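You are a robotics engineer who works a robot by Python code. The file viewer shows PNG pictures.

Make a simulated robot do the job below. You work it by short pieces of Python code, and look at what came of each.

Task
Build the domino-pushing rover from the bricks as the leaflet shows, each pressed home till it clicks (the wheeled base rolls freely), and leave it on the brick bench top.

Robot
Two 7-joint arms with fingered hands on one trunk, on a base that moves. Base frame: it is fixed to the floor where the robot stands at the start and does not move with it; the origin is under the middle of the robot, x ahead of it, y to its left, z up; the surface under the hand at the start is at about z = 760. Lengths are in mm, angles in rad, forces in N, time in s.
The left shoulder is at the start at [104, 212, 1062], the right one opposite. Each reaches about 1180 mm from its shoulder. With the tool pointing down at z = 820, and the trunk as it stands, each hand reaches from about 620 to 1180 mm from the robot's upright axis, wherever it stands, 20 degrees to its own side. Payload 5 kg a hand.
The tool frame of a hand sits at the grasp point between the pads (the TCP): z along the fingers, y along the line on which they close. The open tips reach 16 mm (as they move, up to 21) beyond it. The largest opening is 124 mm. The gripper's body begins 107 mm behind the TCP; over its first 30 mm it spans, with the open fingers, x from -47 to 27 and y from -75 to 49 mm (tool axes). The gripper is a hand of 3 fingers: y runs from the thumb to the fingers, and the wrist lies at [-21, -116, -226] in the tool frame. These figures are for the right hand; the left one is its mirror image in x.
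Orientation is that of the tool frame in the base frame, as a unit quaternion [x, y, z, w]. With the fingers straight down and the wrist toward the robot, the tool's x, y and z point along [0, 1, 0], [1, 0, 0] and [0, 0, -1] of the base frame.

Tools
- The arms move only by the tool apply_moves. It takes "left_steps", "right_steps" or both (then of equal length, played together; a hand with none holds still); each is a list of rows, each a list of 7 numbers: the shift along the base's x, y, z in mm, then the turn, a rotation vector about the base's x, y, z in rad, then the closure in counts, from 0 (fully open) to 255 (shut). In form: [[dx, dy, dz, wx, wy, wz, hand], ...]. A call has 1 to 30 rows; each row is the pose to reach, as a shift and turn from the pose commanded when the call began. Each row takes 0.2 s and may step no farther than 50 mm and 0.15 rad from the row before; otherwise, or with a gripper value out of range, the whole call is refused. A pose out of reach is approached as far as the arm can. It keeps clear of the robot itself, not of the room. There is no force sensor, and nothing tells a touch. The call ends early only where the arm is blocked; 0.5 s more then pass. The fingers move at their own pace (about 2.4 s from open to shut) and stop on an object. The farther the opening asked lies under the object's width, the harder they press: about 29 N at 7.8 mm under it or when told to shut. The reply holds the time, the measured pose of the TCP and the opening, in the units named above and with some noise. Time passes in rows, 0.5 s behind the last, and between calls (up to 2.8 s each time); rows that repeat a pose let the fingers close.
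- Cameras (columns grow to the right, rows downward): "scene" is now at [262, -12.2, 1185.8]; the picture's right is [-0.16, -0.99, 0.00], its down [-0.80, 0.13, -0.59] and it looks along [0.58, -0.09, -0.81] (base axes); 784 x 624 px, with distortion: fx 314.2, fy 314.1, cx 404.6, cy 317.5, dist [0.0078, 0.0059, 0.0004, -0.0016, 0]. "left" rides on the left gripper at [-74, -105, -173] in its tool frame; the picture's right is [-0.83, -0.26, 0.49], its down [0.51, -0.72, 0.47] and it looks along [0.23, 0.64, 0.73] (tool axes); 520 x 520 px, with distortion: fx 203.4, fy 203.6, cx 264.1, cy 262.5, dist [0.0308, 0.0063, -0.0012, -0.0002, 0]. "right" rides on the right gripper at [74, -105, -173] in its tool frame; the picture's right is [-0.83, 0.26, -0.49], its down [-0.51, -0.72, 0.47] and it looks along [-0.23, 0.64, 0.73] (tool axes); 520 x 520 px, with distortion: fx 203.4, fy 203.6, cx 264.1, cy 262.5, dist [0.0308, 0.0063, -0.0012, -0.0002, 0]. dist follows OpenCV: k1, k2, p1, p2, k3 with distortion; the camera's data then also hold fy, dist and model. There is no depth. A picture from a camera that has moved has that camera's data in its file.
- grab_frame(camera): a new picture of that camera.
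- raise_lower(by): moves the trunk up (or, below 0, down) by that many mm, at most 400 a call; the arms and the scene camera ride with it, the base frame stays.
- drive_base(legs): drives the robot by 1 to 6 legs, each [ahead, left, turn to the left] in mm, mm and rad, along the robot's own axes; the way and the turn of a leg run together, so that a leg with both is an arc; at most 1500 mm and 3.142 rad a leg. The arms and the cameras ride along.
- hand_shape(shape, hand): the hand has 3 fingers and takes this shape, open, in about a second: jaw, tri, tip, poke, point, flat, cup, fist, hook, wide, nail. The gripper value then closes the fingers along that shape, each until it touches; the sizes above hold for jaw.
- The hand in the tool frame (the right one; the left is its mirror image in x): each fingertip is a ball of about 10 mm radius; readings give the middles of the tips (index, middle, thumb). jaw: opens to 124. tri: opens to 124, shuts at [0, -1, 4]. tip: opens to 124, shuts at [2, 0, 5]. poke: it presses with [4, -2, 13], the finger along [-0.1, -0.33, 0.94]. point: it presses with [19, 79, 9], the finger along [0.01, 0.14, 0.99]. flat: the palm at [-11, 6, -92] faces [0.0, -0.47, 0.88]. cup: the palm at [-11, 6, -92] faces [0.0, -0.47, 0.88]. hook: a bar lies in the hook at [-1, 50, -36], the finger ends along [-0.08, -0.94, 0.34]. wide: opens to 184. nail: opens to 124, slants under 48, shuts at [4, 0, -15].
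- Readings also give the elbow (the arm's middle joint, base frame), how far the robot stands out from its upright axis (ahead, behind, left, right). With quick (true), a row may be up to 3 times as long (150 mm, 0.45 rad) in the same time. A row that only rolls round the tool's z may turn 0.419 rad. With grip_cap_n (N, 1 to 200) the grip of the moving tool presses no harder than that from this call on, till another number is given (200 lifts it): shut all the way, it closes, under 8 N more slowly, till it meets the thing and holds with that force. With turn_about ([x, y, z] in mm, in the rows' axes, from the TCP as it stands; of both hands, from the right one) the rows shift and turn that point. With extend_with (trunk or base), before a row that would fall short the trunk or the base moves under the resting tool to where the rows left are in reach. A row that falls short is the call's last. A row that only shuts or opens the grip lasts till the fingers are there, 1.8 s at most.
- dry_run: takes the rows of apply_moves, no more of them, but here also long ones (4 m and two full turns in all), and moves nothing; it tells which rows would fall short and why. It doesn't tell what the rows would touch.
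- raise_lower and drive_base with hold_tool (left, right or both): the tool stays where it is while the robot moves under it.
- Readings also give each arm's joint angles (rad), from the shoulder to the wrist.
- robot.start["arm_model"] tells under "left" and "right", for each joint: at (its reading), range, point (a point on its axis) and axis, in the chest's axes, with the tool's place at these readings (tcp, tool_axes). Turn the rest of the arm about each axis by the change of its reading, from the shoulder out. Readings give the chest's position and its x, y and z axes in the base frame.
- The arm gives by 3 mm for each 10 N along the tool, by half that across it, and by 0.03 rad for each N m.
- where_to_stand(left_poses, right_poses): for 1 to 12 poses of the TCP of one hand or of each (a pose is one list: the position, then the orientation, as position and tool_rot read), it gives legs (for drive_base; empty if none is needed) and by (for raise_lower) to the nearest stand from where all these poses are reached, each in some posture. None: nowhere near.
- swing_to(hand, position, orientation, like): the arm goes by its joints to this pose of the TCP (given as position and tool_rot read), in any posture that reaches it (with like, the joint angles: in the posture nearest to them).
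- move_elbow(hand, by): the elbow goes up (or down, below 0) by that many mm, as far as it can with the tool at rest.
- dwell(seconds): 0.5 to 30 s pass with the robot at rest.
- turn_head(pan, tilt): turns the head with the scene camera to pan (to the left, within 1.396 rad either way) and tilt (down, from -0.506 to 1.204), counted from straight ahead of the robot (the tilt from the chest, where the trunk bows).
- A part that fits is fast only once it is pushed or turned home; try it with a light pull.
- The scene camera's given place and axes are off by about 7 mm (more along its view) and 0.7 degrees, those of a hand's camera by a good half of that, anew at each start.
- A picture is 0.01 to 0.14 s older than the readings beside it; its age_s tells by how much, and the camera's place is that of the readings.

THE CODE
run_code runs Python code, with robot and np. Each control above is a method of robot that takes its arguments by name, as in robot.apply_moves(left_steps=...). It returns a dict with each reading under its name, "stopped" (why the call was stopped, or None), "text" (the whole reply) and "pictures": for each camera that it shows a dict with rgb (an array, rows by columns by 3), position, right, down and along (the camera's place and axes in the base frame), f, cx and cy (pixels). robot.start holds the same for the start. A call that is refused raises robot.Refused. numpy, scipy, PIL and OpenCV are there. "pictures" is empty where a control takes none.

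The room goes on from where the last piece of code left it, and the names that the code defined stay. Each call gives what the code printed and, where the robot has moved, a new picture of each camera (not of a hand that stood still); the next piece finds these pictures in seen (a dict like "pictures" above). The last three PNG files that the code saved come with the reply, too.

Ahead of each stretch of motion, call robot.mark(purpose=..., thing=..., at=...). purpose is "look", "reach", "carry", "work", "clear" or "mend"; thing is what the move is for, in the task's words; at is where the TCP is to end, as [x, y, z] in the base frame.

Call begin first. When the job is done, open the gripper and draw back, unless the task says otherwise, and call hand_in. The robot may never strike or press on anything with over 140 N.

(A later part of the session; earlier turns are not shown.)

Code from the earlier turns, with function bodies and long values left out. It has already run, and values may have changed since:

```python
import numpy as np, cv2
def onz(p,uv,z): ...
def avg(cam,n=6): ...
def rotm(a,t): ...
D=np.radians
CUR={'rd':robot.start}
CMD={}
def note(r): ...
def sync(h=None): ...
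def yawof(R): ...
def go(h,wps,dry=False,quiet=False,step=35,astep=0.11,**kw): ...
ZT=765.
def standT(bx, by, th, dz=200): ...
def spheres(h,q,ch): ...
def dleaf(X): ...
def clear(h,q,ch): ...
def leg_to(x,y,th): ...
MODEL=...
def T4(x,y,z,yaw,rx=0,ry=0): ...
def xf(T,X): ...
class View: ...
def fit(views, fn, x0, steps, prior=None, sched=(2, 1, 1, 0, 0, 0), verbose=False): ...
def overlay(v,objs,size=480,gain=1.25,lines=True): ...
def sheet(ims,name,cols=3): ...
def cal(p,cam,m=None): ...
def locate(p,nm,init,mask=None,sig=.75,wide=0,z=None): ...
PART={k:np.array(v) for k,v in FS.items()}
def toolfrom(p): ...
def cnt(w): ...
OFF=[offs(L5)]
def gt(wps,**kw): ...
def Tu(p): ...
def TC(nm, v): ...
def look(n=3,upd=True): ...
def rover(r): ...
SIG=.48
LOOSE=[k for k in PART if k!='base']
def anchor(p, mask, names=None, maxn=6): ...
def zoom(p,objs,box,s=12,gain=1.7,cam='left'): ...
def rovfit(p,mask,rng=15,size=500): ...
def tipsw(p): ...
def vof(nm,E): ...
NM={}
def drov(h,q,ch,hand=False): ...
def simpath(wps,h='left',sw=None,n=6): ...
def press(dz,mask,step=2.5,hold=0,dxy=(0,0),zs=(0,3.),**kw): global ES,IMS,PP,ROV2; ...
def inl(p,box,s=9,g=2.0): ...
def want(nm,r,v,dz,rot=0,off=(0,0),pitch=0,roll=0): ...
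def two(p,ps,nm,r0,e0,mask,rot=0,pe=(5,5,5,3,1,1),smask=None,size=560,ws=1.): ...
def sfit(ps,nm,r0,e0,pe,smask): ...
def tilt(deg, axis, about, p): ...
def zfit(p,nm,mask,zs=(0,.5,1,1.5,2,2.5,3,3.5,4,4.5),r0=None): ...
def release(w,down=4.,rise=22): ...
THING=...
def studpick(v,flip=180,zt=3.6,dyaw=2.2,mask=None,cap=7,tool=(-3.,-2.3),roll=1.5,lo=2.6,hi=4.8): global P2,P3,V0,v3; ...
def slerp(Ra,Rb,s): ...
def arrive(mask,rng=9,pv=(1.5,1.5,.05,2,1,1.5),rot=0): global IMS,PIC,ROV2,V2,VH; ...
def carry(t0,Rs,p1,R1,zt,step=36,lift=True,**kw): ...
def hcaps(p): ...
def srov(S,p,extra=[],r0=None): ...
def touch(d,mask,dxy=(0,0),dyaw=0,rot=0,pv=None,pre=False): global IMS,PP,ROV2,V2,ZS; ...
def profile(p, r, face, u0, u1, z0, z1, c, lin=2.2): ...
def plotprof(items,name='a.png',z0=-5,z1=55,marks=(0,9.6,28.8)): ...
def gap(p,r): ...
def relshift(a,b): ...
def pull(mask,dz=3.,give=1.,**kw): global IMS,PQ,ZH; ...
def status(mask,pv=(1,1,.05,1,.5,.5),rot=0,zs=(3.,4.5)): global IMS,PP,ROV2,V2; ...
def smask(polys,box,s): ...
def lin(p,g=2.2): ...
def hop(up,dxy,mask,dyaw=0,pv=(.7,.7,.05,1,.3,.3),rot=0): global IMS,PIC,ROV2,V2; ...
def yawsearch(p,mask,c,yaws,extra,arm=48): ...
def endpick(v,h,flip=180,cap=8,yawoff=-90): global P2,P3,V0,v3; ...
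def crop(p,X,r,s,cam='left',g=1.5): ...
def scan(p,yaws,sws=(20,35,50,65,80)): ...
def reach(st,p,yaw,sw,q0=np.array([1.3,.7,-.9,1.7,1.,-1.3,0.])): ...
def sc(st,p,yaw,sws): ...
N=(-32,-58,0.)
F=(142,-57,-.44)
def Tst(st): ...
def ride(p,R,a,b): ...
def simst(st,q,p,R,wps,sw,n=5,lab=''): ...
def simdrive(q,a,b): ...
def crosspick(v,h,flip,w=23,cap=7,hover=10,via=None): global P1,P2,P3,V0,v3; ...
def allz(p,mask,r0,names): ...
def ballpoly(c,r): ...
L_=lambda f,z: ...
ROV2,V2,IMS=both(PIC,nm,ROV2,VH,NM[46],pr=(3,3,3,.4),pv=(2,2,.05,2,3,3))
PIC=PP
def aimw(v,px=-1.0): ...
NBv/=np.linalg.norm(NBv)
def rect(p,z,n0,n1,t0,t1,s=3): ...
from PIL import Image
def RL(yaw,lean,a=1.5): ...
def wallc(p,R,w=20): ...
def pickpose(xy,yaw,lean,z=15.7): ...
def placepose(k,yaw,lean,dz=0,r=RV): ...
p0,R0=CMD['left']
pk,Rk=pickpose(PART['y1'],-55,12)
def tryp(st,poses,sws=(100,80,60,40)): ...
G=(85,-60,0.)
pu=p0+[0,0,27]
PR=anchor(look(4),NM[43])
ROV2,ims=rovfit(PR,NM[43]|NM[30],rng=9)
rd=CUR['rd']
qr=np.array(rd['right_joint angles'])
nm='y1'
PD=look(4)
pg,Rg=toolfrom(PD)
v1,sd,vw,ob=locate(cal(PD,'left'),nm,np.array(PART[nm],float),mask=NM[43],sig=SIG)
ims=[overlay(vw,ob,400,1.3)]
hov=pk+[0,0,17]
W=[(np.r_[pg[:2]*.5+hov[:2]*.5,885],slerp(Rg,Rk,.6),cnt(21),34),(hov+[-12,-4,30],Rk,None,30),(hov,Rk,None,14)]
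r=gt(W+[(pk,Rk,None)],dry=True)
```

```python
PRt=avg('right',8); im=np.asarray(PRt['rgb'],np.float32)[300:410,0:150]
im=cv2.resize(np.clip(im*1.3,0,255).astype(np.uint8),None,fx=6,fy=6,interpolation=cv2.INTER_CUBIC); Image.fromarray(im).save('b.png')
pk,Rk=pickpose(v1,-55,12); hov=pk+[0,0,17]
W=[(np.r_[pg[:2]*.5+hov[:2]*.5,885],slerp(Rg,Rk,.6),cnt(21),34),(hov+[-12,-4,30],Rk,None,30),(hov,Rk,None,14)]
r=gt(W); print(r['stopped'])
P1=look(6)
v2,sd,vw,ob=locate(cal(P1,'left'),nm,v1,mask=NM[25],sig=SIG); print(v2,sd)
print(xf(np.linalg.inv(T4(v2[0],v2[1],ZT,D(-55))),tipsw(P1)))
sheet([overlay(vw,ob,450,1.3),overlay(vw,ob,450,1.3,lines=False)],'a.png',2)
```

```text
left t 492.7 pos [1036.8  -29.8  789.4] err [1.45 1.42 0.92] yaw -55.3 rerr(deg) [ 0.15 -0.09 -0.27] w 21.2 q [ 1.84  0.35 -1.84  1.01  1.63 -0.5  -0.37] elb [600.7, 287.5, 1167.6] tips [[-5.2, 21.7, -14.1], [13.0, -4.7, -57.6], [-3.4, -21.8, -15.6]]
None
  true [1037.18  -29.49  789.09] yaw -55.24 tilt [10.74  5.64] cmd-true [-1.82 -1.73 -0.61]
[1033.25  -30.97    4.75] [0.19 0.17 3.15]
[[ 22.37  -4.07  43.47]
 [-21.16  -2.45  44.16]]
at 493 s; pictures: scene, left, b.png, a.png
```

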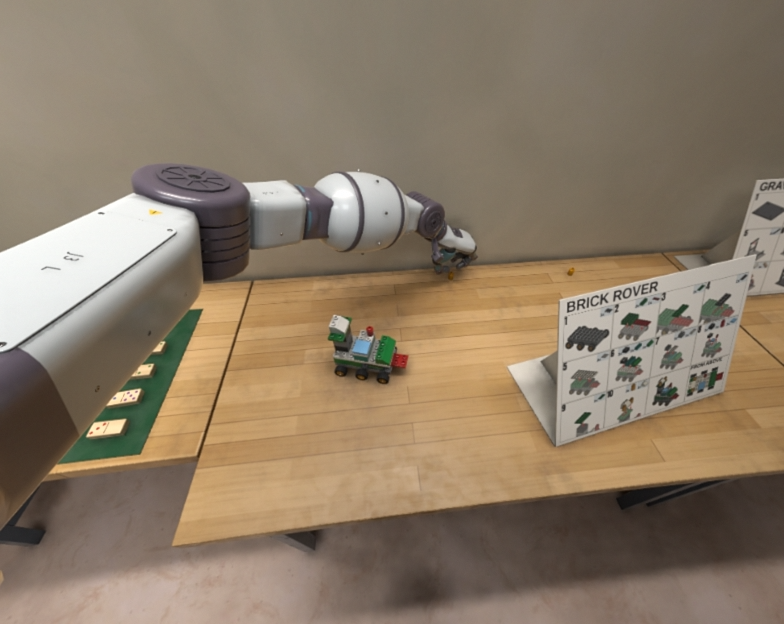

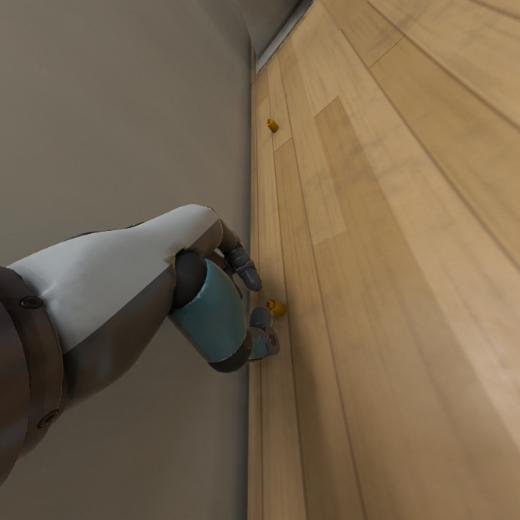

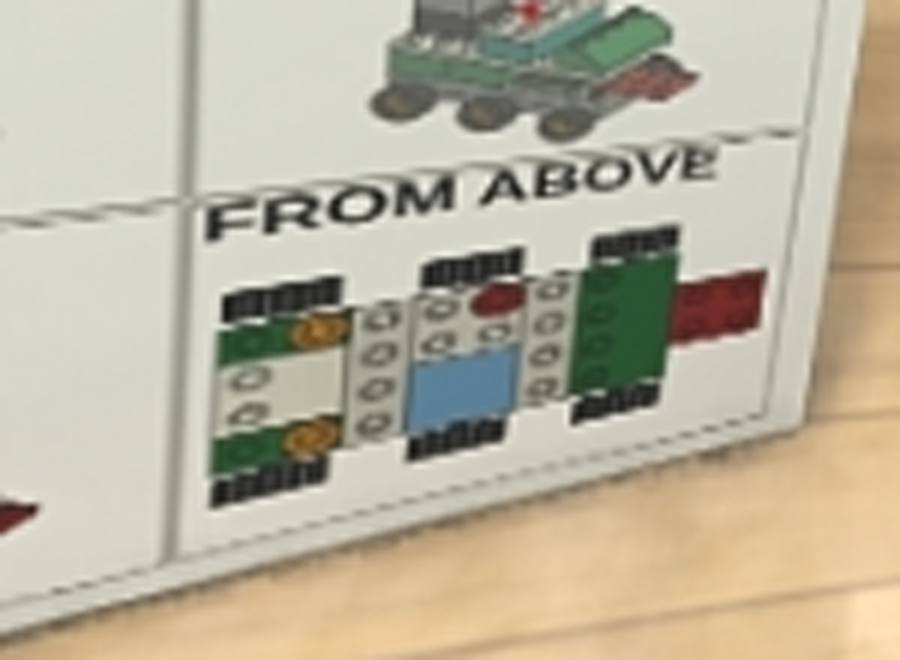

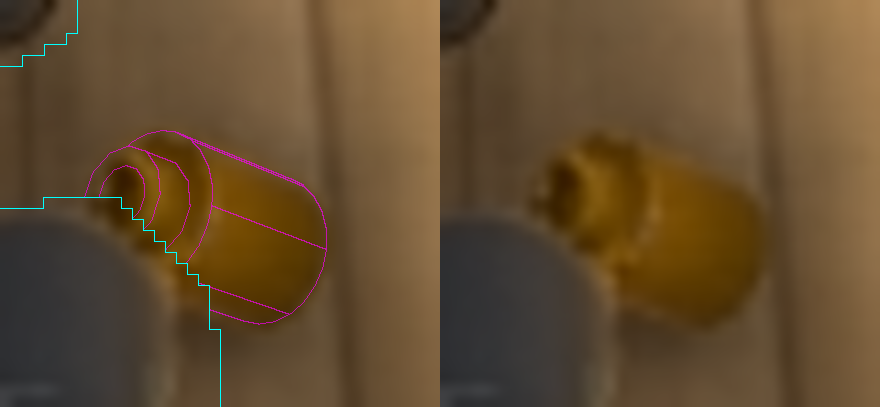

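```python
pk,Rk=pickpose(v2,-55,12,16.0)
r=gt([(pk,Rk,None,6)],quiet=True); print(r['stopped'])
P2=look(6)
v3,sd,vw,ob=locate(cal(P2,'left'),nm,v2,mask=NM[25],sig=SIG); print(v3,sd)
T_=xf(np.linalg.inv(T4(v3[0],v3[1],ZT,D(-55))),tipsw(P2)); print(T_,CUR['rd']['left_fingertips'])
sheet([overlay(vw,ob,450,1.3),overlay(vw,ob,450,1.3,lines=False)],'a.png',2)
```

```text
None
  true [1036.63  -30.63  771.55] yaw -54.72 tilt [10.75  5.73] cmd-true [-1.07 -0.48 -0.12]
[1032.01  -31.      0.04] [0.18 0.15 2.46]
[[ 23.73  -3.96  25.95]
 [-19.81  -2.73  26.6 ]] [[-5.2, 21.7, -14.1], [13.0, -4.7, -57.6], [-3.4, -21.8, -15.6]]
at 494 s; pictures: scene, left, a.png
```

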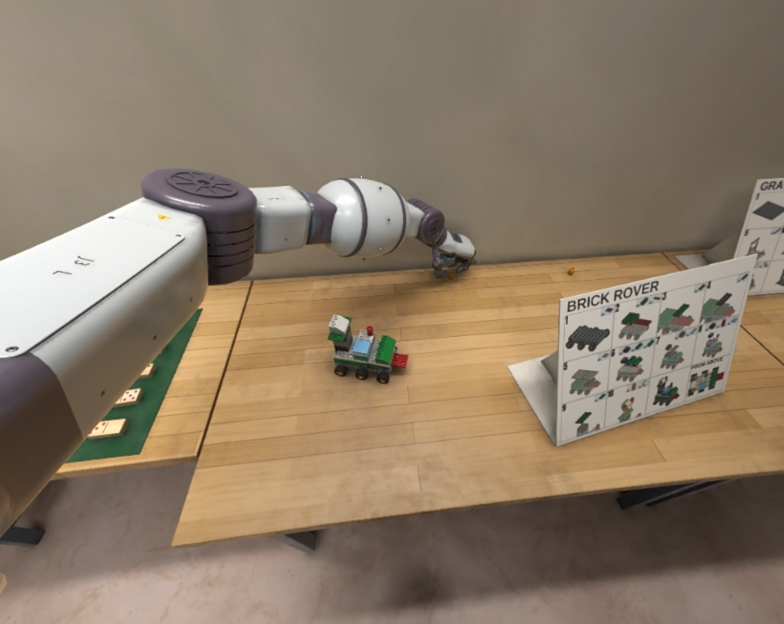

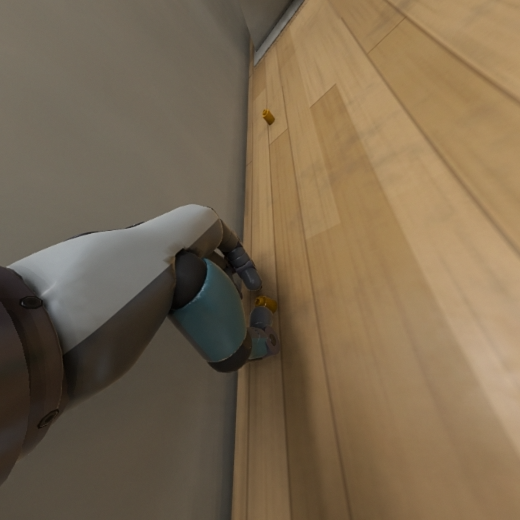

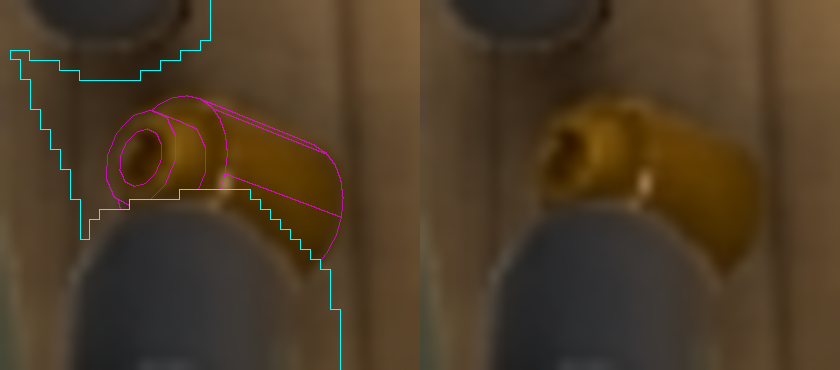

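```python
p0,R0=CMD['left']; ux=np.array([np.sin(D(55)),np.cos(D(55)),0]); uy=np.array([np.cos(D(55)),-np.sin(D(55)),0])
go('left',[(p0+ux*1.0-uy*.4+[0,0,.4],None,None),(None,None,255),(None,None,None),(None,None,None)],grip_cap_n=7)
P3=look(8)
v3,sd,vw,ob=locate(cal(P3,'left'),nm,v3,mask=NM[8],sig=SIG); print(v3,sd)
print(xf(np.linalg.inv(T4(v3[0],v3[1],ZT,D(-55))),tipsw(P3)))
V0=vof(nm,np.linalg.inv(Tu(P3))@T4(v3[0],v3[1],ZT,D(-55-110))); print('V0',V0)
sheet([overlay(vw,ob,450,1.6),overlay(vw,ob,450,1.6,lines=False)],'a.png',2)
```

```text
left t 495.9 pos [1036.4  -29.8  771.5] err [ 0.25  0.41 -0.32] yaw -54.7 rerr(deg) [ 0.19 -0.35  0.08] w 6.6 q [ 1.83  0.34 -1.85  0.99  1.63 -0.48 -0.37] elb [601.9, 282.8, 1162.2] tips [[-5.8, 12.1, -14.2], [13.1, -3.4, -68.1], [-2.9, -16.6, -14.8]]
  true [1037.43  -28.99  772.03] yaw -54.70 tilt [10.81  5.75] cmd-true [-1.28 -1.22 -0.21]
[1031.84  -30.14   -2.96] [0.23 0.19 2.87]
[[ 14.06  -3.38  26.14]
 [-14.68  -0.82  26.54]]
V0 [  -2.39   -5.85  -11.91 -110.77  -12.23    1.63]
at 496 s; pictures: scene, left, a.png
```

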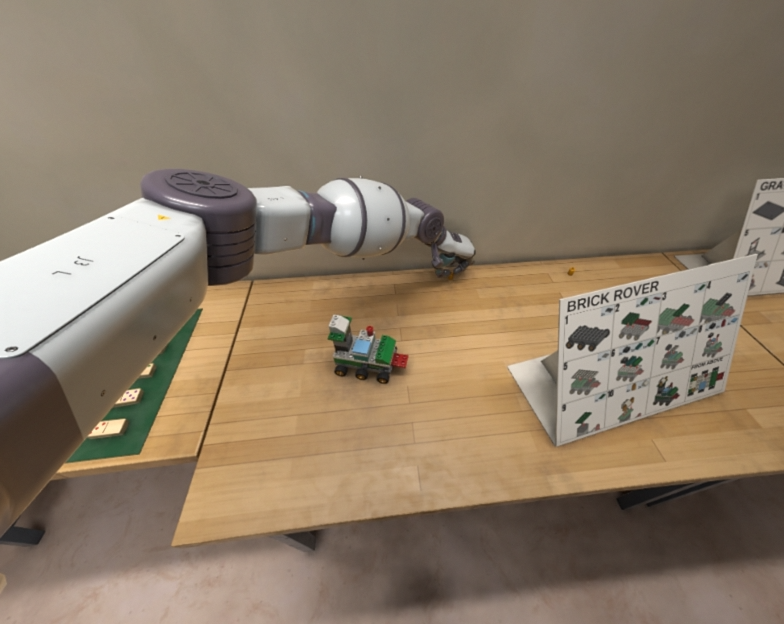

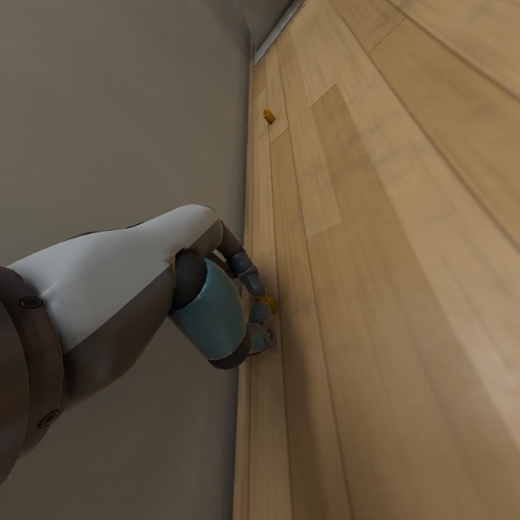

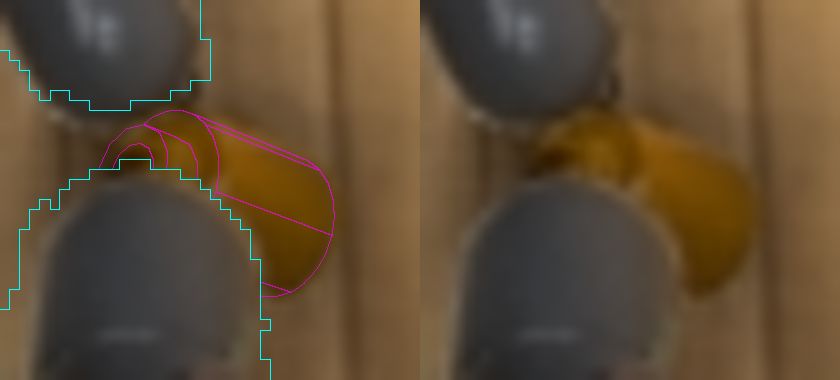

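```python
RB=ROV2.copy()
ROV2,ims=rovfit(PD,NM[43],rng=6); print(RB)
LOOSE.remove(nm); VH=V0.copy(); VH[2]-=.4
p1,R1=want(nm,ROV2,VH,15,off=(0,2.5)); print(p1,yawof(R1),np.degrees(R1[:2,2]))
t0,Rs=toolfrom(P3)
W=[(t0+[0,0,14],None,None,7),(t0+[-14,-2,50],None,None,22),(np.r_[t0[:2]*.55+p1[:2]*.45,905],slerp(Rs,R1,.45),None,36),(np.r_[t0[:2]*.12+p1[:2]*.88,928],R1,None,36),(p1+[3,0,12],R1,None,18),(p1,R1,None,9)]
simpath(W); r=gt(W+[(p1-[0,0,22],R1,None)],dry=True); print(r['text'][:100]); sheet(ims,'a.png',1)
```

```text
roll search [(0.352, 0.0), (0.488, 3.0), (0.652, -3.0), (0.683, 6.0)]
rover [690.15 128.69 -89.26  -0.11] rms 9.7
[690.87 129.63 -89.3    0.38]
[716.38 174.66 909.33] 21.33455617159561 [-2.94 11.89]
  sim [1037.43  -28.99  786.03] True [ 1.84  0.35 -1.85  1.01  1.64 -0.5  -0.36] sw 103 leaf/wall/bench/rover [256.  -4. 179.  93.]
  sim [1023.43  -30.99  822.03] True [ 1.91  0.39 -1.88  1.12  1.58 -0.51 -0.25] sw 105 leaf/wall/bench/rover [238.  -2. 197. 105.]
  sim [892.96  62.65 905.  ] True [ 2.03  0.7  -1.86  1.77  0.81 -0.99  0.96] sw 101 leaf/wall/bench/rover [197.  20. 241. 127.]
  sim [754.91 150.22 928.  ] True [ 2.11  0.81 -1.93  2.11  0.83 -1.58  1.7 ] sw 103 leaf/wall/bench/rover [195.  89. 314. 183.]
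  sim [719.38 174.66 921.33] True [ 2.11  0.88 -1.96  2.2   0.79 -1.59  1.72] sw 102 leaf/wall/bench/rover [218. 169. 326. 194.]
  sim [716.38 174.66 909.33] True [ 2.09  0.88 -1.97  2.2   0.77 -1.58  1.73] sw 103 leaf/wall/bench/rover [241. 191. 314. 184.]
23 every row is in reach
left fingertips at the last pose, as now bent (base frame): [[731.0, 170.0, 900.0], [712.0, 170.0, 956.0], [703.0, 162.0, 902.0]]
every row is in reach
left fingertips at the last pose, as now bent (base frame): [[731.0, 170.0, 90
at 496 s; pictures: scene, a.png
```

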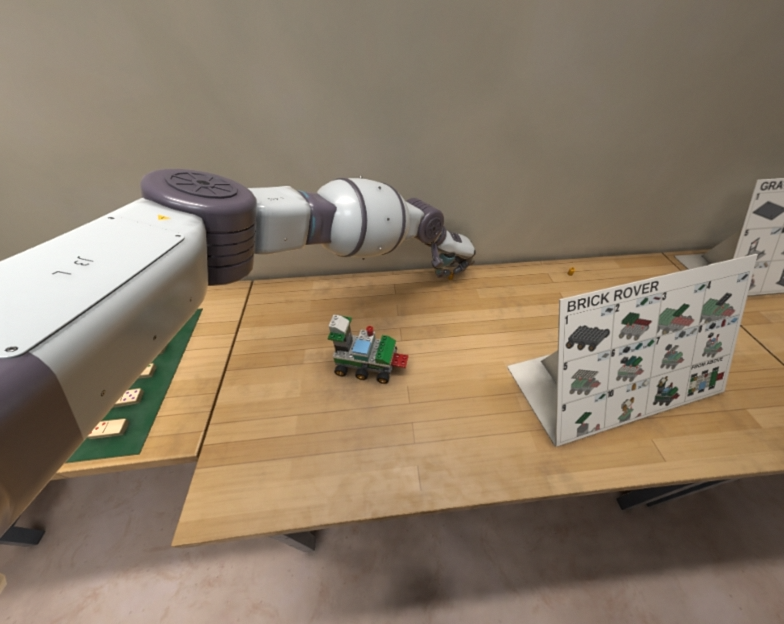

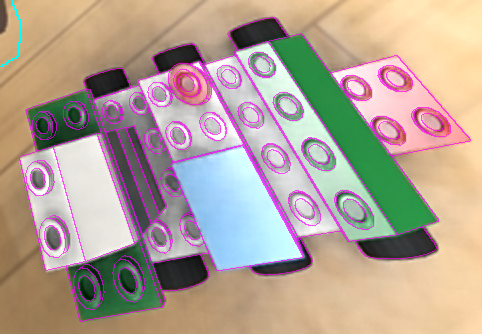

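```python
dp,dR=OFF[0]; d2=np.array([.3,.3,-.3])
Wc=[(w[0]+(dp if i<2 else d2),None if w[1] is None else dR@w[1])+w[2:] for i,w in enumerate(W)]
robot.mark(purpose='carry',thing=THING[nm],at=[float(p1[0]-2.5),float(p1[1]),float(p1[2]-15)])
r=go('left',Wc); print(r['stopped'])
arrive(NM[8],pv=(1.,1.,.3,.05,3,3))
ob=rover(ROV2)+[(nm,Tu(PIC)@TC(nm,V2))]
sheet(IMS+zoom(PIC,ob,(245,275,315,345),s=8,gain=1.4),'a.png',2)
```

```text
left t 500.8 pos [717.6 175.1 910.2] err [0.92 0.14 1.17] yaw 21.4 rerr(deg) [ 0.17 -0.03  0.15] w 0.1 q [ 2.08  0.89 -1.96  2.2   0.77 -1.58  1.72] elb [475.5, 507.0, 1265.2] tips [[-7.2, 6.2, -14.2], [13.1, -2.9, -70.5], [-3.1, -9.0, -17.2]]
None
  true [717.48 175.37 910.16] yaw 21.39 tilt [-3.29 11.82] cmd-true [-0.8  -0.42 -1.13]
  anchor n=0 [0. 0. 0. 0. 0. 0.] true [717.48 175.37 910.16]
  roll search [(0.233, 0.0), (0.382, -3.0), (0.417, 3.0), (0.486, -6.0)]
rover [691.15 129.17 -89.26   0.19] +- [0.01 0.02 0.01 0.04] hand [   0.99   -5.78  -12.13 -110.77   -6.44   -1.51] +- [0.2  0.15 0.28 0.05 0.72 0.81] rms 9.3
  REL(x,y,z,yaw,rx,ry) [-2.54  5.82 15.88 -0.21  0.52  6.46]
at 501 s; pictures: scene, left, a.png
```

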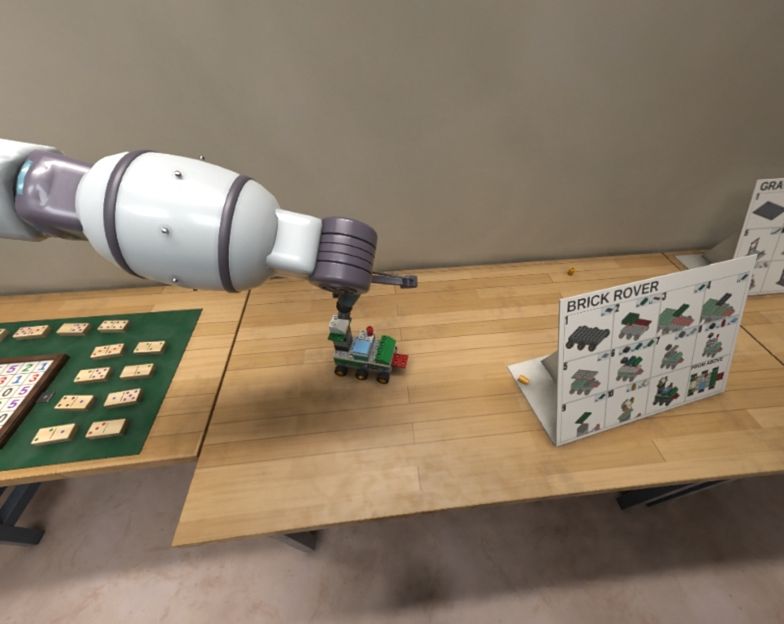

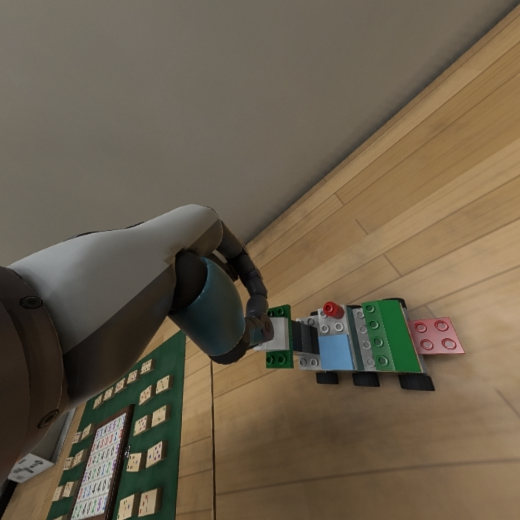

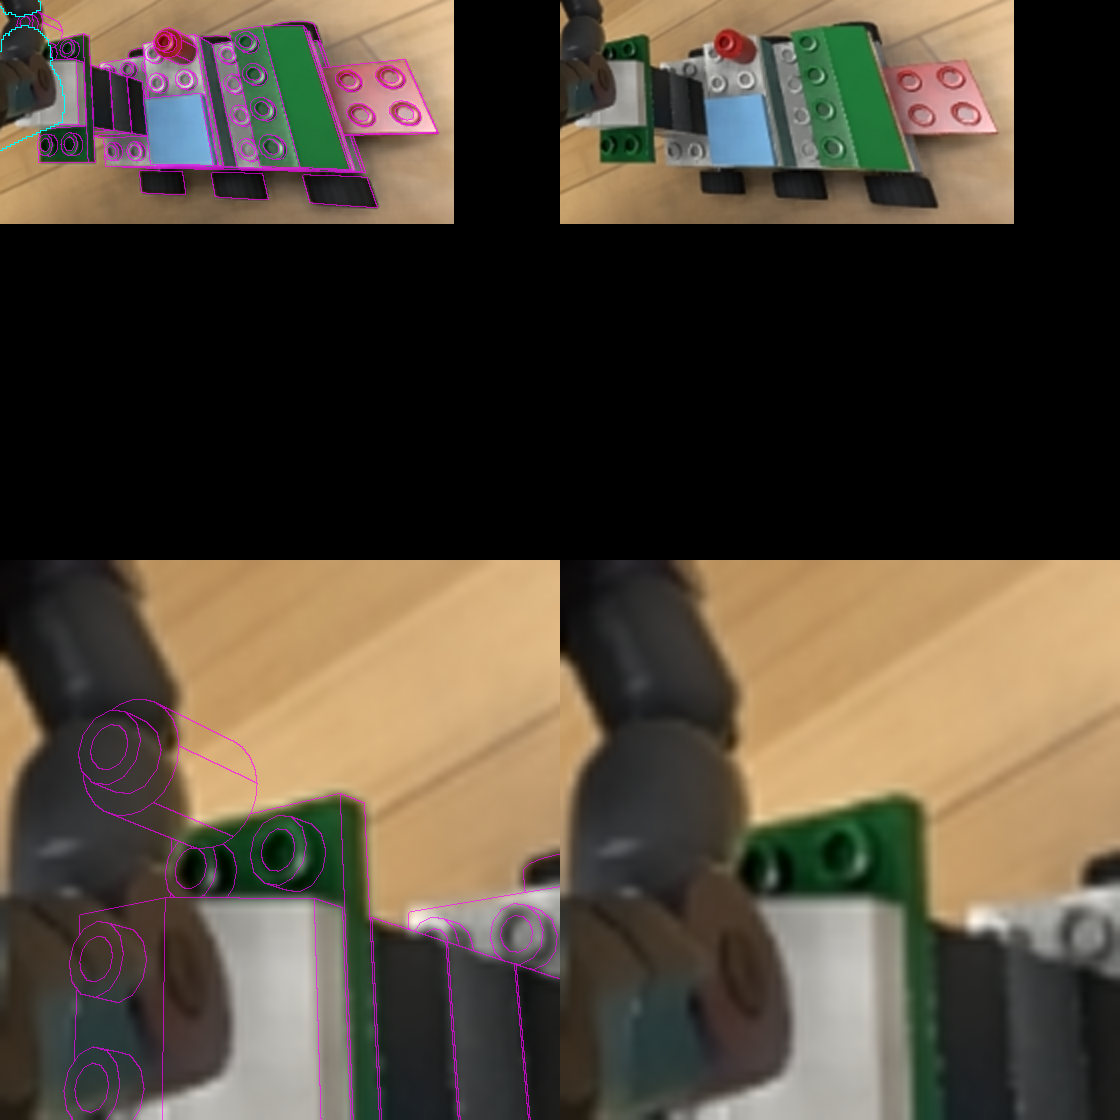

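```python
S=avg('scene',8); im=np.asarray(S['rgb'],np.float32)[320:460,480:620]
a=cv2.resize(np.clip(im*1.1,0,255).astype(np.uint8),None,fx=7,fy=7,interpolation=cv2.INTER_CUBIC); Image.fromarray(a).save('a.png')
Rr_=avg('right',4); Image.fromarray(np.clip(np.asarray(Rr_['rgb']),0,255).astype(np.uint8)).resize((1040,1040),Image.BICUBIC).save('b.png')
q_=cal(S,'scene'); print(q_['position'])
print(onz(q_,np.array([[523,380.]]),ZT+10))
```

```text
[ 309.24  -35.84 1388.35]
[[ 713.81 -227.62  768.88]]
at 501 s; pictures: a.png, b.png
```

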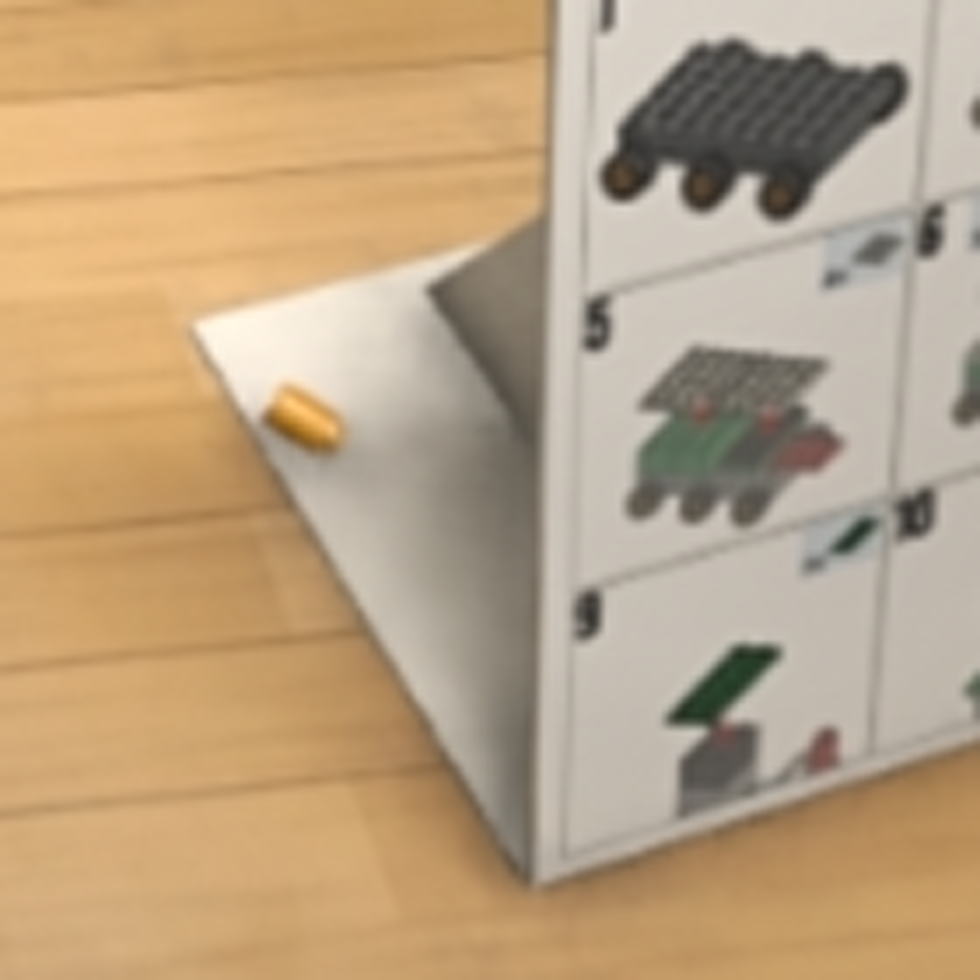

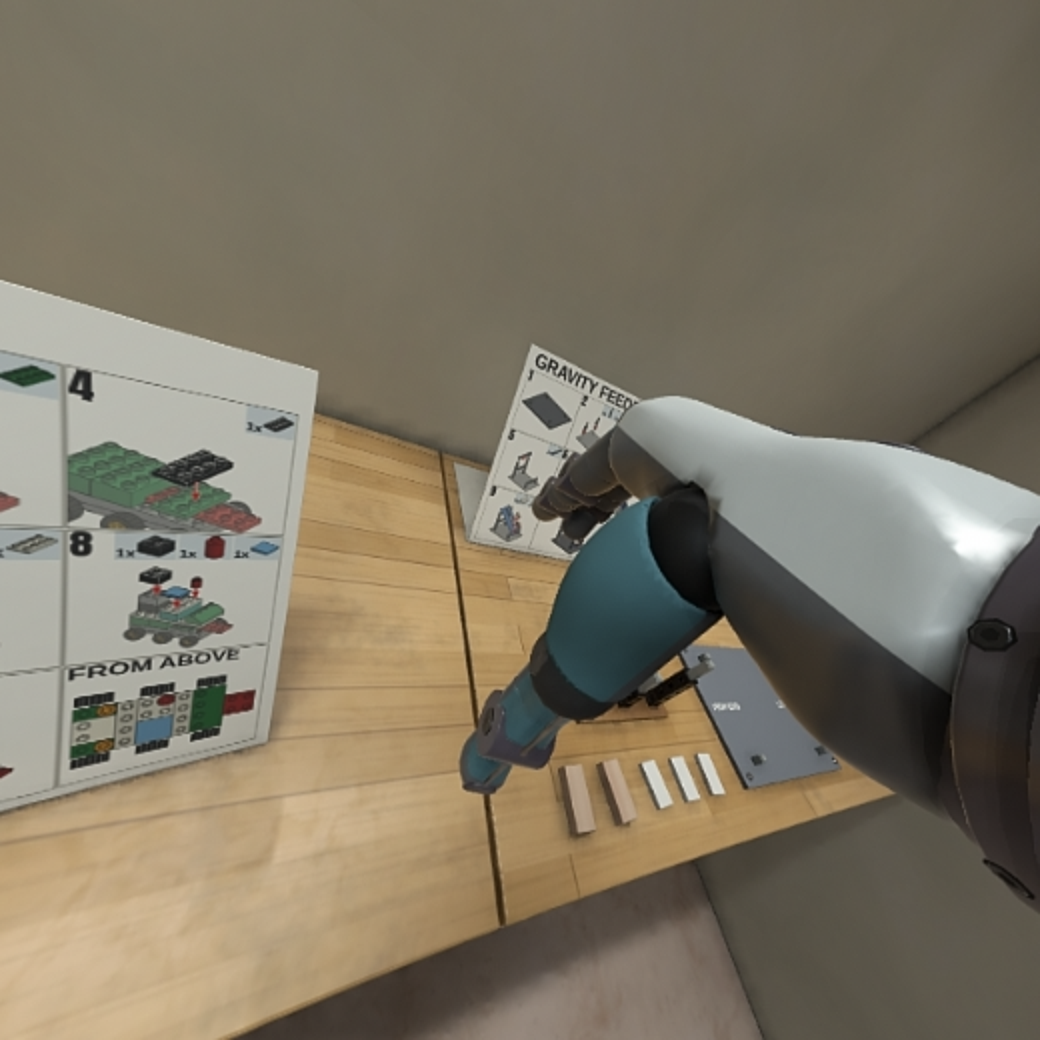

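```python
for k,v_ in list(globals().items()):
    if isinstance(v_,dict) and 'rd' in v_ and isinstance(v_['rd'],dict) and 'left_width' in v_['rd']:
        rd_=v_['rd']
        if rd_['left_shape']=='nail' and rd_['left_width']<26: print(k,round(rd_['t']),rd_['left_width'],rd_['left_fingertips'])
print(onz(q_,np.array([[507.4,366.9],[555.7,446.4],[541.1,361.4]]),ZT+1.5))
print(onz(q_,np.array([[518.8,378.3],[528,382.3]]),ZT+9.5))
for k in ('LEAF','LF','leafpts'):
    if k in globals(): print(k,globals()[k])
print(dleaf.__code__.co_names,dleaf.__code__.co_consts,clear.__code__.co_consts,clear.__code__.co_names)
```

```text
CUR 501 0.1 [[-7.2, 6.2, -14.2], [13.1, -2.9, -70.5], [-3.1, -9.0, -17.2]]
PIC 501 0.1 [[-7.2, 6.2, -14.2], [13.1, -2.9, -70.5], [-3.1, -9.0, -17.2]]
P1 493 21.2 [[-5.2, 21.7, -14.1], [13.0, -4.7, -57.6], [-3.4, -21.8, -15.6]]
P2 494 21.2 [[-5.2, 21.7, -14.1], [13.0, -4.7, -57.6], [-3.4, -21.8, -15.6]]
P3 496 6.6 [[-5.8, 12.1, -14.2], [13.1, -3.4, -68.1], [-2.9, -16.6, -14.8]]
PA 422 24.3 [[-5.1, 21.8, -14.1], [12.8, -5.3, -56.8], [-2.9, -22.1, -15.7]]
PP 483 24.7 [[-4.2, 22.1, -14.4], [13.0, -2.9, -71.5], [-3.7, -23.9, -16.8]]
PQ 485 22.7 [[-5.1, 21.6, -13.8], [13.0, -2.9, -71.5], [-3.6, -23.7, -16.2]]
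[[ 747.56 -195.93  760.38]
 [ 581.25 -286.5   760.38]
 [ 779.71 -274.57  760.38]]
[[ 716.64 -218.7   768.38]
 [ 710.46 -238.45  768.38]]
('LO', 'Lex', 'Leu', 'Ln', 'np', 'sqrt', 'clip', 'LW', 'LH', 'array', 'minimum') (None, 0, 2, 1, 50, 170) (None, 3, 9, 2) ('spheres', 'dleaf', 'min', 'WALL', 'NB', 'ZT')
at 501 s; pictures: none, as the robot has not moved
```

```python
def TL(x):  # lying: body centre x,y, axis height z, yaw of axis (toward the stud)
    return T4(x[0],x[1],x[2],D(x[3]))@np.block([[rotm([0,1,0],np.pi/2),np.zeros((3,1))],[np.zeros((1,3)),np.ones((1,1))]])@T4(0,0,-9.6,0)
fnL=lambda x,k:[('y1',TL(x))]
x0=np.array([712.8,-231,ZT+9.8,73.]); vw=View(q_,fnL(x0,0),mask=None,sig=.7,pad=5,SS=10)
xL,sd=fit([vw],fnL,x0,(.5,.5,.5,2),prior=(5,5,.05,20),sched=(1,0,0,0,0,0)); print(xL,sd,MODEL['y1'])
sheet([overlay(vw,fnL(xL,0),400,1.)],'a.png',1)
BALL=np.array([-4.2,-1.2,-15.])
def liepose(x,lean,zp=15.,hz=4.6):
    R=RL(x[3]-90,lean,0); c=xf(TL(x),[0,0,zp])+[0,0,hz]; return c-R@BALL,R
pL,RLy=liepose(xL,-42); print(pL)
rd=CUR['rd']; q=np.array(rd['left_joint angles']); p0,R0=CMD['left']; Gc=tuple(rd['robot x, y, heading'])
Rs_=RL(-60,48,0); ps_=np.array([900,-40,ZT+15.])-Rs_@BALL
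pr_,Rr2=pickpose(np.array([900,-40.]),-50,0)
for s_ in (102,75):
  print(s_)
  simst(Gc,q,p0,R0,[(p0+[5,-8,22],None),(np.r_[730,-20,915],slerp(R0,RLy,.55)),(pL+[4,40,55],RLy),(pL,RLy),(pL+[4,25,30],RLy),(np.r_[830,-90,830],slerp(RLy,Rs_,.4)),(ps_+[0,0,25],Rs_),(ps_,Rs_),(pr_+[0,0,15],Rr2),(pr_,Rr2)],s_)
```

```text
,  1.97, 18.7 ],
       [ 6.58,  3.8 ,  0.  ],
       [ 5.37,  5.37,  0.  ],
       [ 5.37,  5.37, 18.7 ],
       [ 6.58,  3.8 , 18.7 ],
       [ 5.37,  5.37,  0.  ],
       [ 3.8 ,  6.58,  0.  ],
       [ 3.8 ,  6.58, 18.7 ],
       [ 5.37,  5.37, 18.7 ],
       [ 3.8 ,  6.58,  0.  ],
       [ 1.97,  7.34,  0.  ],
       [ 1.97,  7.34, 18.7 ],
       [ 3.8 ,  6.58, 18.7 ],
       [ 1.97,  7.34,  0.  ],
       [ 0.  ,  7.6 ,  0.  ],
       [ 0.  ,  7.6 , 18.7 ],
       [ 1.97,  7.34, 18.7 ],
       [ 0.  ,  7.6 ,  0.  ],
       [-1.97,  7.34,  0.  ],
       [-1.97,  7.34, 18.7 ],
       [ 0.  ,  7.6 , 18.7 ],
       [-1.97,  7.34,  0.  ],
       [-3.8 ,  6.58,  0.  ],
       [-3.8 ,  6.58, 18.7 ],
       [-1.97,  7.34, 18.7 ],
       [-3.8 ,  6.58,  0.  ],
       [-5.37,  5.37,  0.  ],
       [-5.37,  5.37, 18.7 ],
       [-3.8 ,  6.58, 18.7 ],
       [-5.37,  5.37,  0.  ],
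       [-6.58,  3.8 ,  0.  ],
       [-6.58,  3.8 , 18.7 ],
       [-5.37,  5.37, 18.7 ],
       [-6.58,  3.8 ,  0.  ],
       [-7.34,  1.97,  0.  ],
       [-7.34,  1.97, 18.7 ],
       [-6.58,  3.8 , 18.7 ],
       [-7.34,  1.97,  0.  ],
       [-7.6 ,  0.  ,  0.  ],
       [-7.6 ,  0.  , 18.7 ],
       [-7.34,  1.97, 18.7 ],
       [-7.6 ,  0.  ,  0.  ],
       [-7.34, -1.97,  0.  ],
       [-7.34, -1.97, 18.7 ],
       [-7.6 ,  0.  , 18.7 ],
       [-7.34, -1.97,  0.  ],
       [-6.58, -3.8 ,  0.  ],
       [-6.58, -3.8 , 18.7 ],
       [-7.34, -1.97, 18.7 ],
       [-6.58, -3.8 ,  0.  ],
       [-5.37, -5.37,  0.  ],
       [-5.37, -5.37, 18.7 ],
       [-6.58, -3.8 , 18.7 ],
       [-5.37, -5.37,  0.  ],
       [-3.8 , -6.58,  0.  ],
       [-3.8 , -6.58, 18.7 ],
       [-5.37, -5.37, 18.7 ],
       [-3.8 , -6.58,  0.  ],
       [-1.97, -7.34,  0.  ],
       [-1.97, -7.34, 18.7 ],
       [-3.8 , -6.58, 18.7 ],
       [-1.97, -7.34,  0.  ],
       [-0.  , -7.6 ,  0.  ],
       [-0.  , -7.6 , 18.7 ],
       [-1.97, -7.34, 18.7 ],
       [-0.  , -7.6 ,  0.  ],
       [ 1.97, -7.34,  0.  ],
       [ 1.97, -7.34, 18.7 ],
       [-0.  , -7.6 , 18.7 ],
       [ 1.97, -7.34,  0.  ],
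       [ 3.8 , -6.58,  0.  ],
       [ 3.8 , -6.58, 18.7 ],
       [ 1.97, -7.34, 18.7 ],
       [ 3.8 , -6.58,  0.  ],
       [ 5.37, -5.37,  0.  ],
       [ 5.37, -5.37, 18.7 ],
       [ 3.8 , -6.58, 18.7 ],
       [ 5.37, -5.37,  0.  ],
       [ 6.58, -3.8 ,  0.  ],
       [ 6.58, -3.8 , 18.7 ],
       [ 5.37, -5.37, 18.7 ],
       [ 6.58, -3.8 ,  0.  ],
       [ 7.34, -1.97,  0.  ],
       [ 7.34, -1.97, 18.7 ],
       [ 6.58, -3.8 , 18.7 ],
       [ 7.34, -1.97,  0.  ],
       [ 7.6 , -0.  ,  0.  ],
       [ 7.6 , -0.  , 18.7 ],
       [ 7.34, -1.97, 18.7 ],
       [ 7.6 ,  0.  , 18.7 ],
       [ 7.34,  1.97, 18.7 ],
       [ 6.58,  3.8 , 18.7 ],
       [ 5.37,  5.37, 18.7 ],
       [ 3.8 ,  6.58, 18.7 ],
       [ 1.97,  7.34, 18.7 ],
       [ 0.  ,  7.6 , 18.7 ],
       [-1.97,  7.34, 18.7 ],
       [-3.8 ,  6.58, 18.7 ],
       [-5.37,  5.37, 18.7 ],
       [-6.58,  3.8 , 18.7 ],
       [-7.34,  1.97, 18.7 ],
       [-7.6 ,  0.  , 18.7 ],
       [-7.34, -1.97, 18.7 ],
       [-6.58, -3.8 , 18.7 ],
       [-5.37, -5.37, 18.7 ],
       [-3.8 , -6.58, 18.7 ],
       [-1.97, -7.34, 18.7 ],
       [-0.  , -7.6 , 18.7 ],
       [ 1.97, -7.34, 18.7 ],
       [ 3.8 , -6.58, 18.7 ],
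       [ 5.37, -5.37, 18.7 ],
       [ 6.58, -3.8 , 18.7 ],
       [ 7.34, -1.97, 18.7 ],
       [ 4.85,  0.  , 18.7 ],
       [ 4.2 ,  2.42, 18.7 ],
       [ 4.2 ,  2.42, 23.25],
       [ 4.85,  0.  , 23.25],
       [ 4.2 ,  2.42, 18.7 ],
       [ 2.43,  4.2 , 18.7 ],
       [ 2.43,  4.2 , 23.25],
       [ 4.2 ,  2.42, 23.25],
       [ 2.43,  4.2 , 18.7 ],
       [ 0.  ,  4.85, 18.7 ],
       [ 0.  ,  4.85, 23.25],
       [ 2.43,  4.2 , 23.25],
       [ 0.  ,  4.85, 18.7 ],
       [-2.42,  4.2 , 18.7 ],
       [-2.42,  4.2 , 23.25],
       [ 0.  ,  4.85, 23.25],
       [-2.42,  4.2 , 18.7 ],
       [-4.2 ,  2.42, 18.7 ],
       [-4.2 ,  2.42, 23.25],
       [-2.42,  4.2 , 23.25],
       [-4.2 ,  2.42, 18.7 ],
       [-4.85,  0.  , 18.7 ],
       [-4.85,  0.  , 23.25],
       [-4.2 ,  2.42, 23.25],
       [-4.85,  0.  , 18.7 ],
       [-4.2 , -2.42, 18.7 ],
       [-4.2 , -2.42, 23.25],
       [-4.85,  0.  , 23.25],
       [-4.2 , -2.42, 18.7 ],
       [-2.43, -4.2 , 18.7 ],
       [-2.43, -4.2 , 23.25],
       [-4.2 , -2.42, 23.25],
       [-2.43, -4.2 , 18.7 ],
       [-0.  , -4.85, 18.7 ],
       [-0.  , -4.85, 23.25],
       [-2.43, -4.2 , 23.25],
       [-0.  , -4.85, 18.7 ],
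       [ 2.43, -4.2 , 18.7 ],
       [ 2.43, -4.2 , 23.25],
       [-0.  , -4.85, 23.25],
       [ 2.43, -4.2 , 18.7 ],
       [ 4.2 , -2.43, 18.7 ],
       [ 4.2 , -2.43, 23.25],
       [ 2.43, -4.2 , 23.25],
       [ 4.2 , -2.43, 18.7 ],
       [ 4.85, -0.  , 18.7 ],
       [ 4.85, -0.  , 23.25],
       [ 4.2 , -2.43, 23.25],
       [ 4.85,  0.  , 23.25],
       [ 4.2 ,  2.42, 23.25],
       [ 2.43,  4.2 , 23.25],
       [ 0.  ,  4.85, 23.25],
       [-2.42,  4.2 , 23.25],
       [-4.2 ,  2.42, 23.25],
       [-4.85,  0.  , 23.25],
       [-4.2 , -2.42, 23.25],
       [-2.43, -4.2 , 23.25],
       [-0.  , -4.85, 23.25],
       [ 2.43, -4.2 , 23.25],
       [ 4.2 , -2.43, 23.25],
       [ 2.9 ,  0.  , 23.25],
       [ 2.51,  1.45, 23.25],
       [ 1.45,  2.51, 23.25],
       [ 0.  ,  2.9 , 23.25],
       [-1.45,  2.51, 23.25],
       [-2.51,  1.45, 23.25],
       [-2.9 ,  0.  , 23.25],
       [-2.51, -1.45, 23.25],
       [-1.45, -2.51, 23.25],
       [-0.  , -2.9 , 23.25],
       [ 1.45, -2.51, 23.25],
       [ 2.51, -1.45, 23.25]])}
[ 715.7  -230.81  759.32]
102
    [722. 167. 931.] True [ 2.12  0.87 -1.93  2.2   0.82 -1.61  1.71] sw 102 leaf/wall/bench/rover [237. 191. 319. 188.]
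    [730. -20. 915.] True [ 2.08  0.79 -1.93  2.14  0.82 -0.95  1.72] sw 102 leaf/wall/bench/rover [197. 199. 315. 190.]
    [ 720. -191.  814.] True [ 1.83  0.57 -1.97  1.85  0.45 -0.33  1.93] sw 102 leaf/wall/bench/rover [ 39. 240. 151.  49.]
    [ 716. -231.  759.] True [ 1.77  0.46 -2.    1.74  0.24 -0.32  2.14] sw 102 leaf/wall/bench/rover [ -1. 271.  96.  16.]
    [ 720. -206.  789.] True [ 1.81  0.52 -1.99  1.8   0.34 -0.32  2.04] sw 103 leaf/wall/bench/rover [  4. 271. 102.  19.]
    [830. -90. 830.] True [ 1.92  0.6  -1.91  1.76  0.77 -0.56  1.04] sw 102 leaf/wall/bench/rover [ 50. 184. 148.  44.]
    [913. -34. 792.] True [ 1.83  0.5  -1.95  1.69  0.14 -0.88  0.63] sw 102 leaf/wall/bench/rover [143. 127. 142.  37.]
    [913. -34. 767.] True [ 1.79  0.48 -1.95  1.65  0.1  -0.87  0.65] sw 102 leaf/wall/bench/rover [160. 127. 117.  16.]
    [903. -39. 786.] True [ 1.89  0.53 -1.89  1.44  1.41 -0.5   0.13] sw 103 leaf/wall/bench/rover [171. 109. 142.  35.]
    [903. -39. 771.] True [ 1.87  0.52 -1.9   1.42  1.41 -0.48  0.12] sw 104 leaf/wall/bench/rover [207. 109. 176.  66.]
75
    [722. 167. 931.] True [ 1.49  0.86 -1.19  2.2   0.57 -1.89  1.37] sw 74 leaf/wall/bench/rover [237. 191. 261. 161.]
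    [730. -20. 915.] True [ 1.51  0.8  -1.26  2.14  0.77 -1.26  1.39] sw 75 leaf/wall/bench/rover [197. 199. 258. 142.]
    [ 720. -191.  814.] True [ 1.4   0.61 -1.41  1.85  0.84 -0.58  1.21] sw 75 leaf/wall/bench/rover [ 39. 240. 131.  15.]
    [ 716. -231.  759.] True [ 1.36  0.52 -1.47  1.74  0.73 -0.52  1.27] sw 74 leaf/wall/bench/rover [ -1. 281.  87.  -5.]
    [ 720. -206.  789.] True [ 1.41  0.58 -1.47  1.8   0.79 -0.53  1.26] sw 76 leaf/wall/bench/rover [  4. 282.  92.  -4.]
    [830. -90. 830.] True [ 1.5   0.62 -1.34  1.76  0.81 -0.83  0.63] sw 75 leaf/wall/bench/rover [ 50. 184. 130.   6.]
    [913. -34. 792.] True [ 1.47  0.54 -1.46  1.69  0.12 -0.93  0.2 ] sw 77 leaf/wall/bench/rover [143. 127. 131.  -6.]
    [913. -34. 767.] True [ 1.44  0.53 -1.47  1.65  0.08 -0.9   0.22] sw 77 leaf/wall/bench/rover [160. 127. 111. -22.]
    [903. -39. 786.] True [ 1.53  0.54 -1.33  1.44  1.17 -0.82 -0.02] sw 75 leaf/wall/bench/rover [171. 109. 128. -13.]
    [903. -39. 771.] True [ 1.51  0.54 -1.33  1.42  1.17 -0.8  -0.03] sw 75 leaf/wall/bench/rover [207. 109. 160.  15.]
at 501 s; pictures: a.png
```

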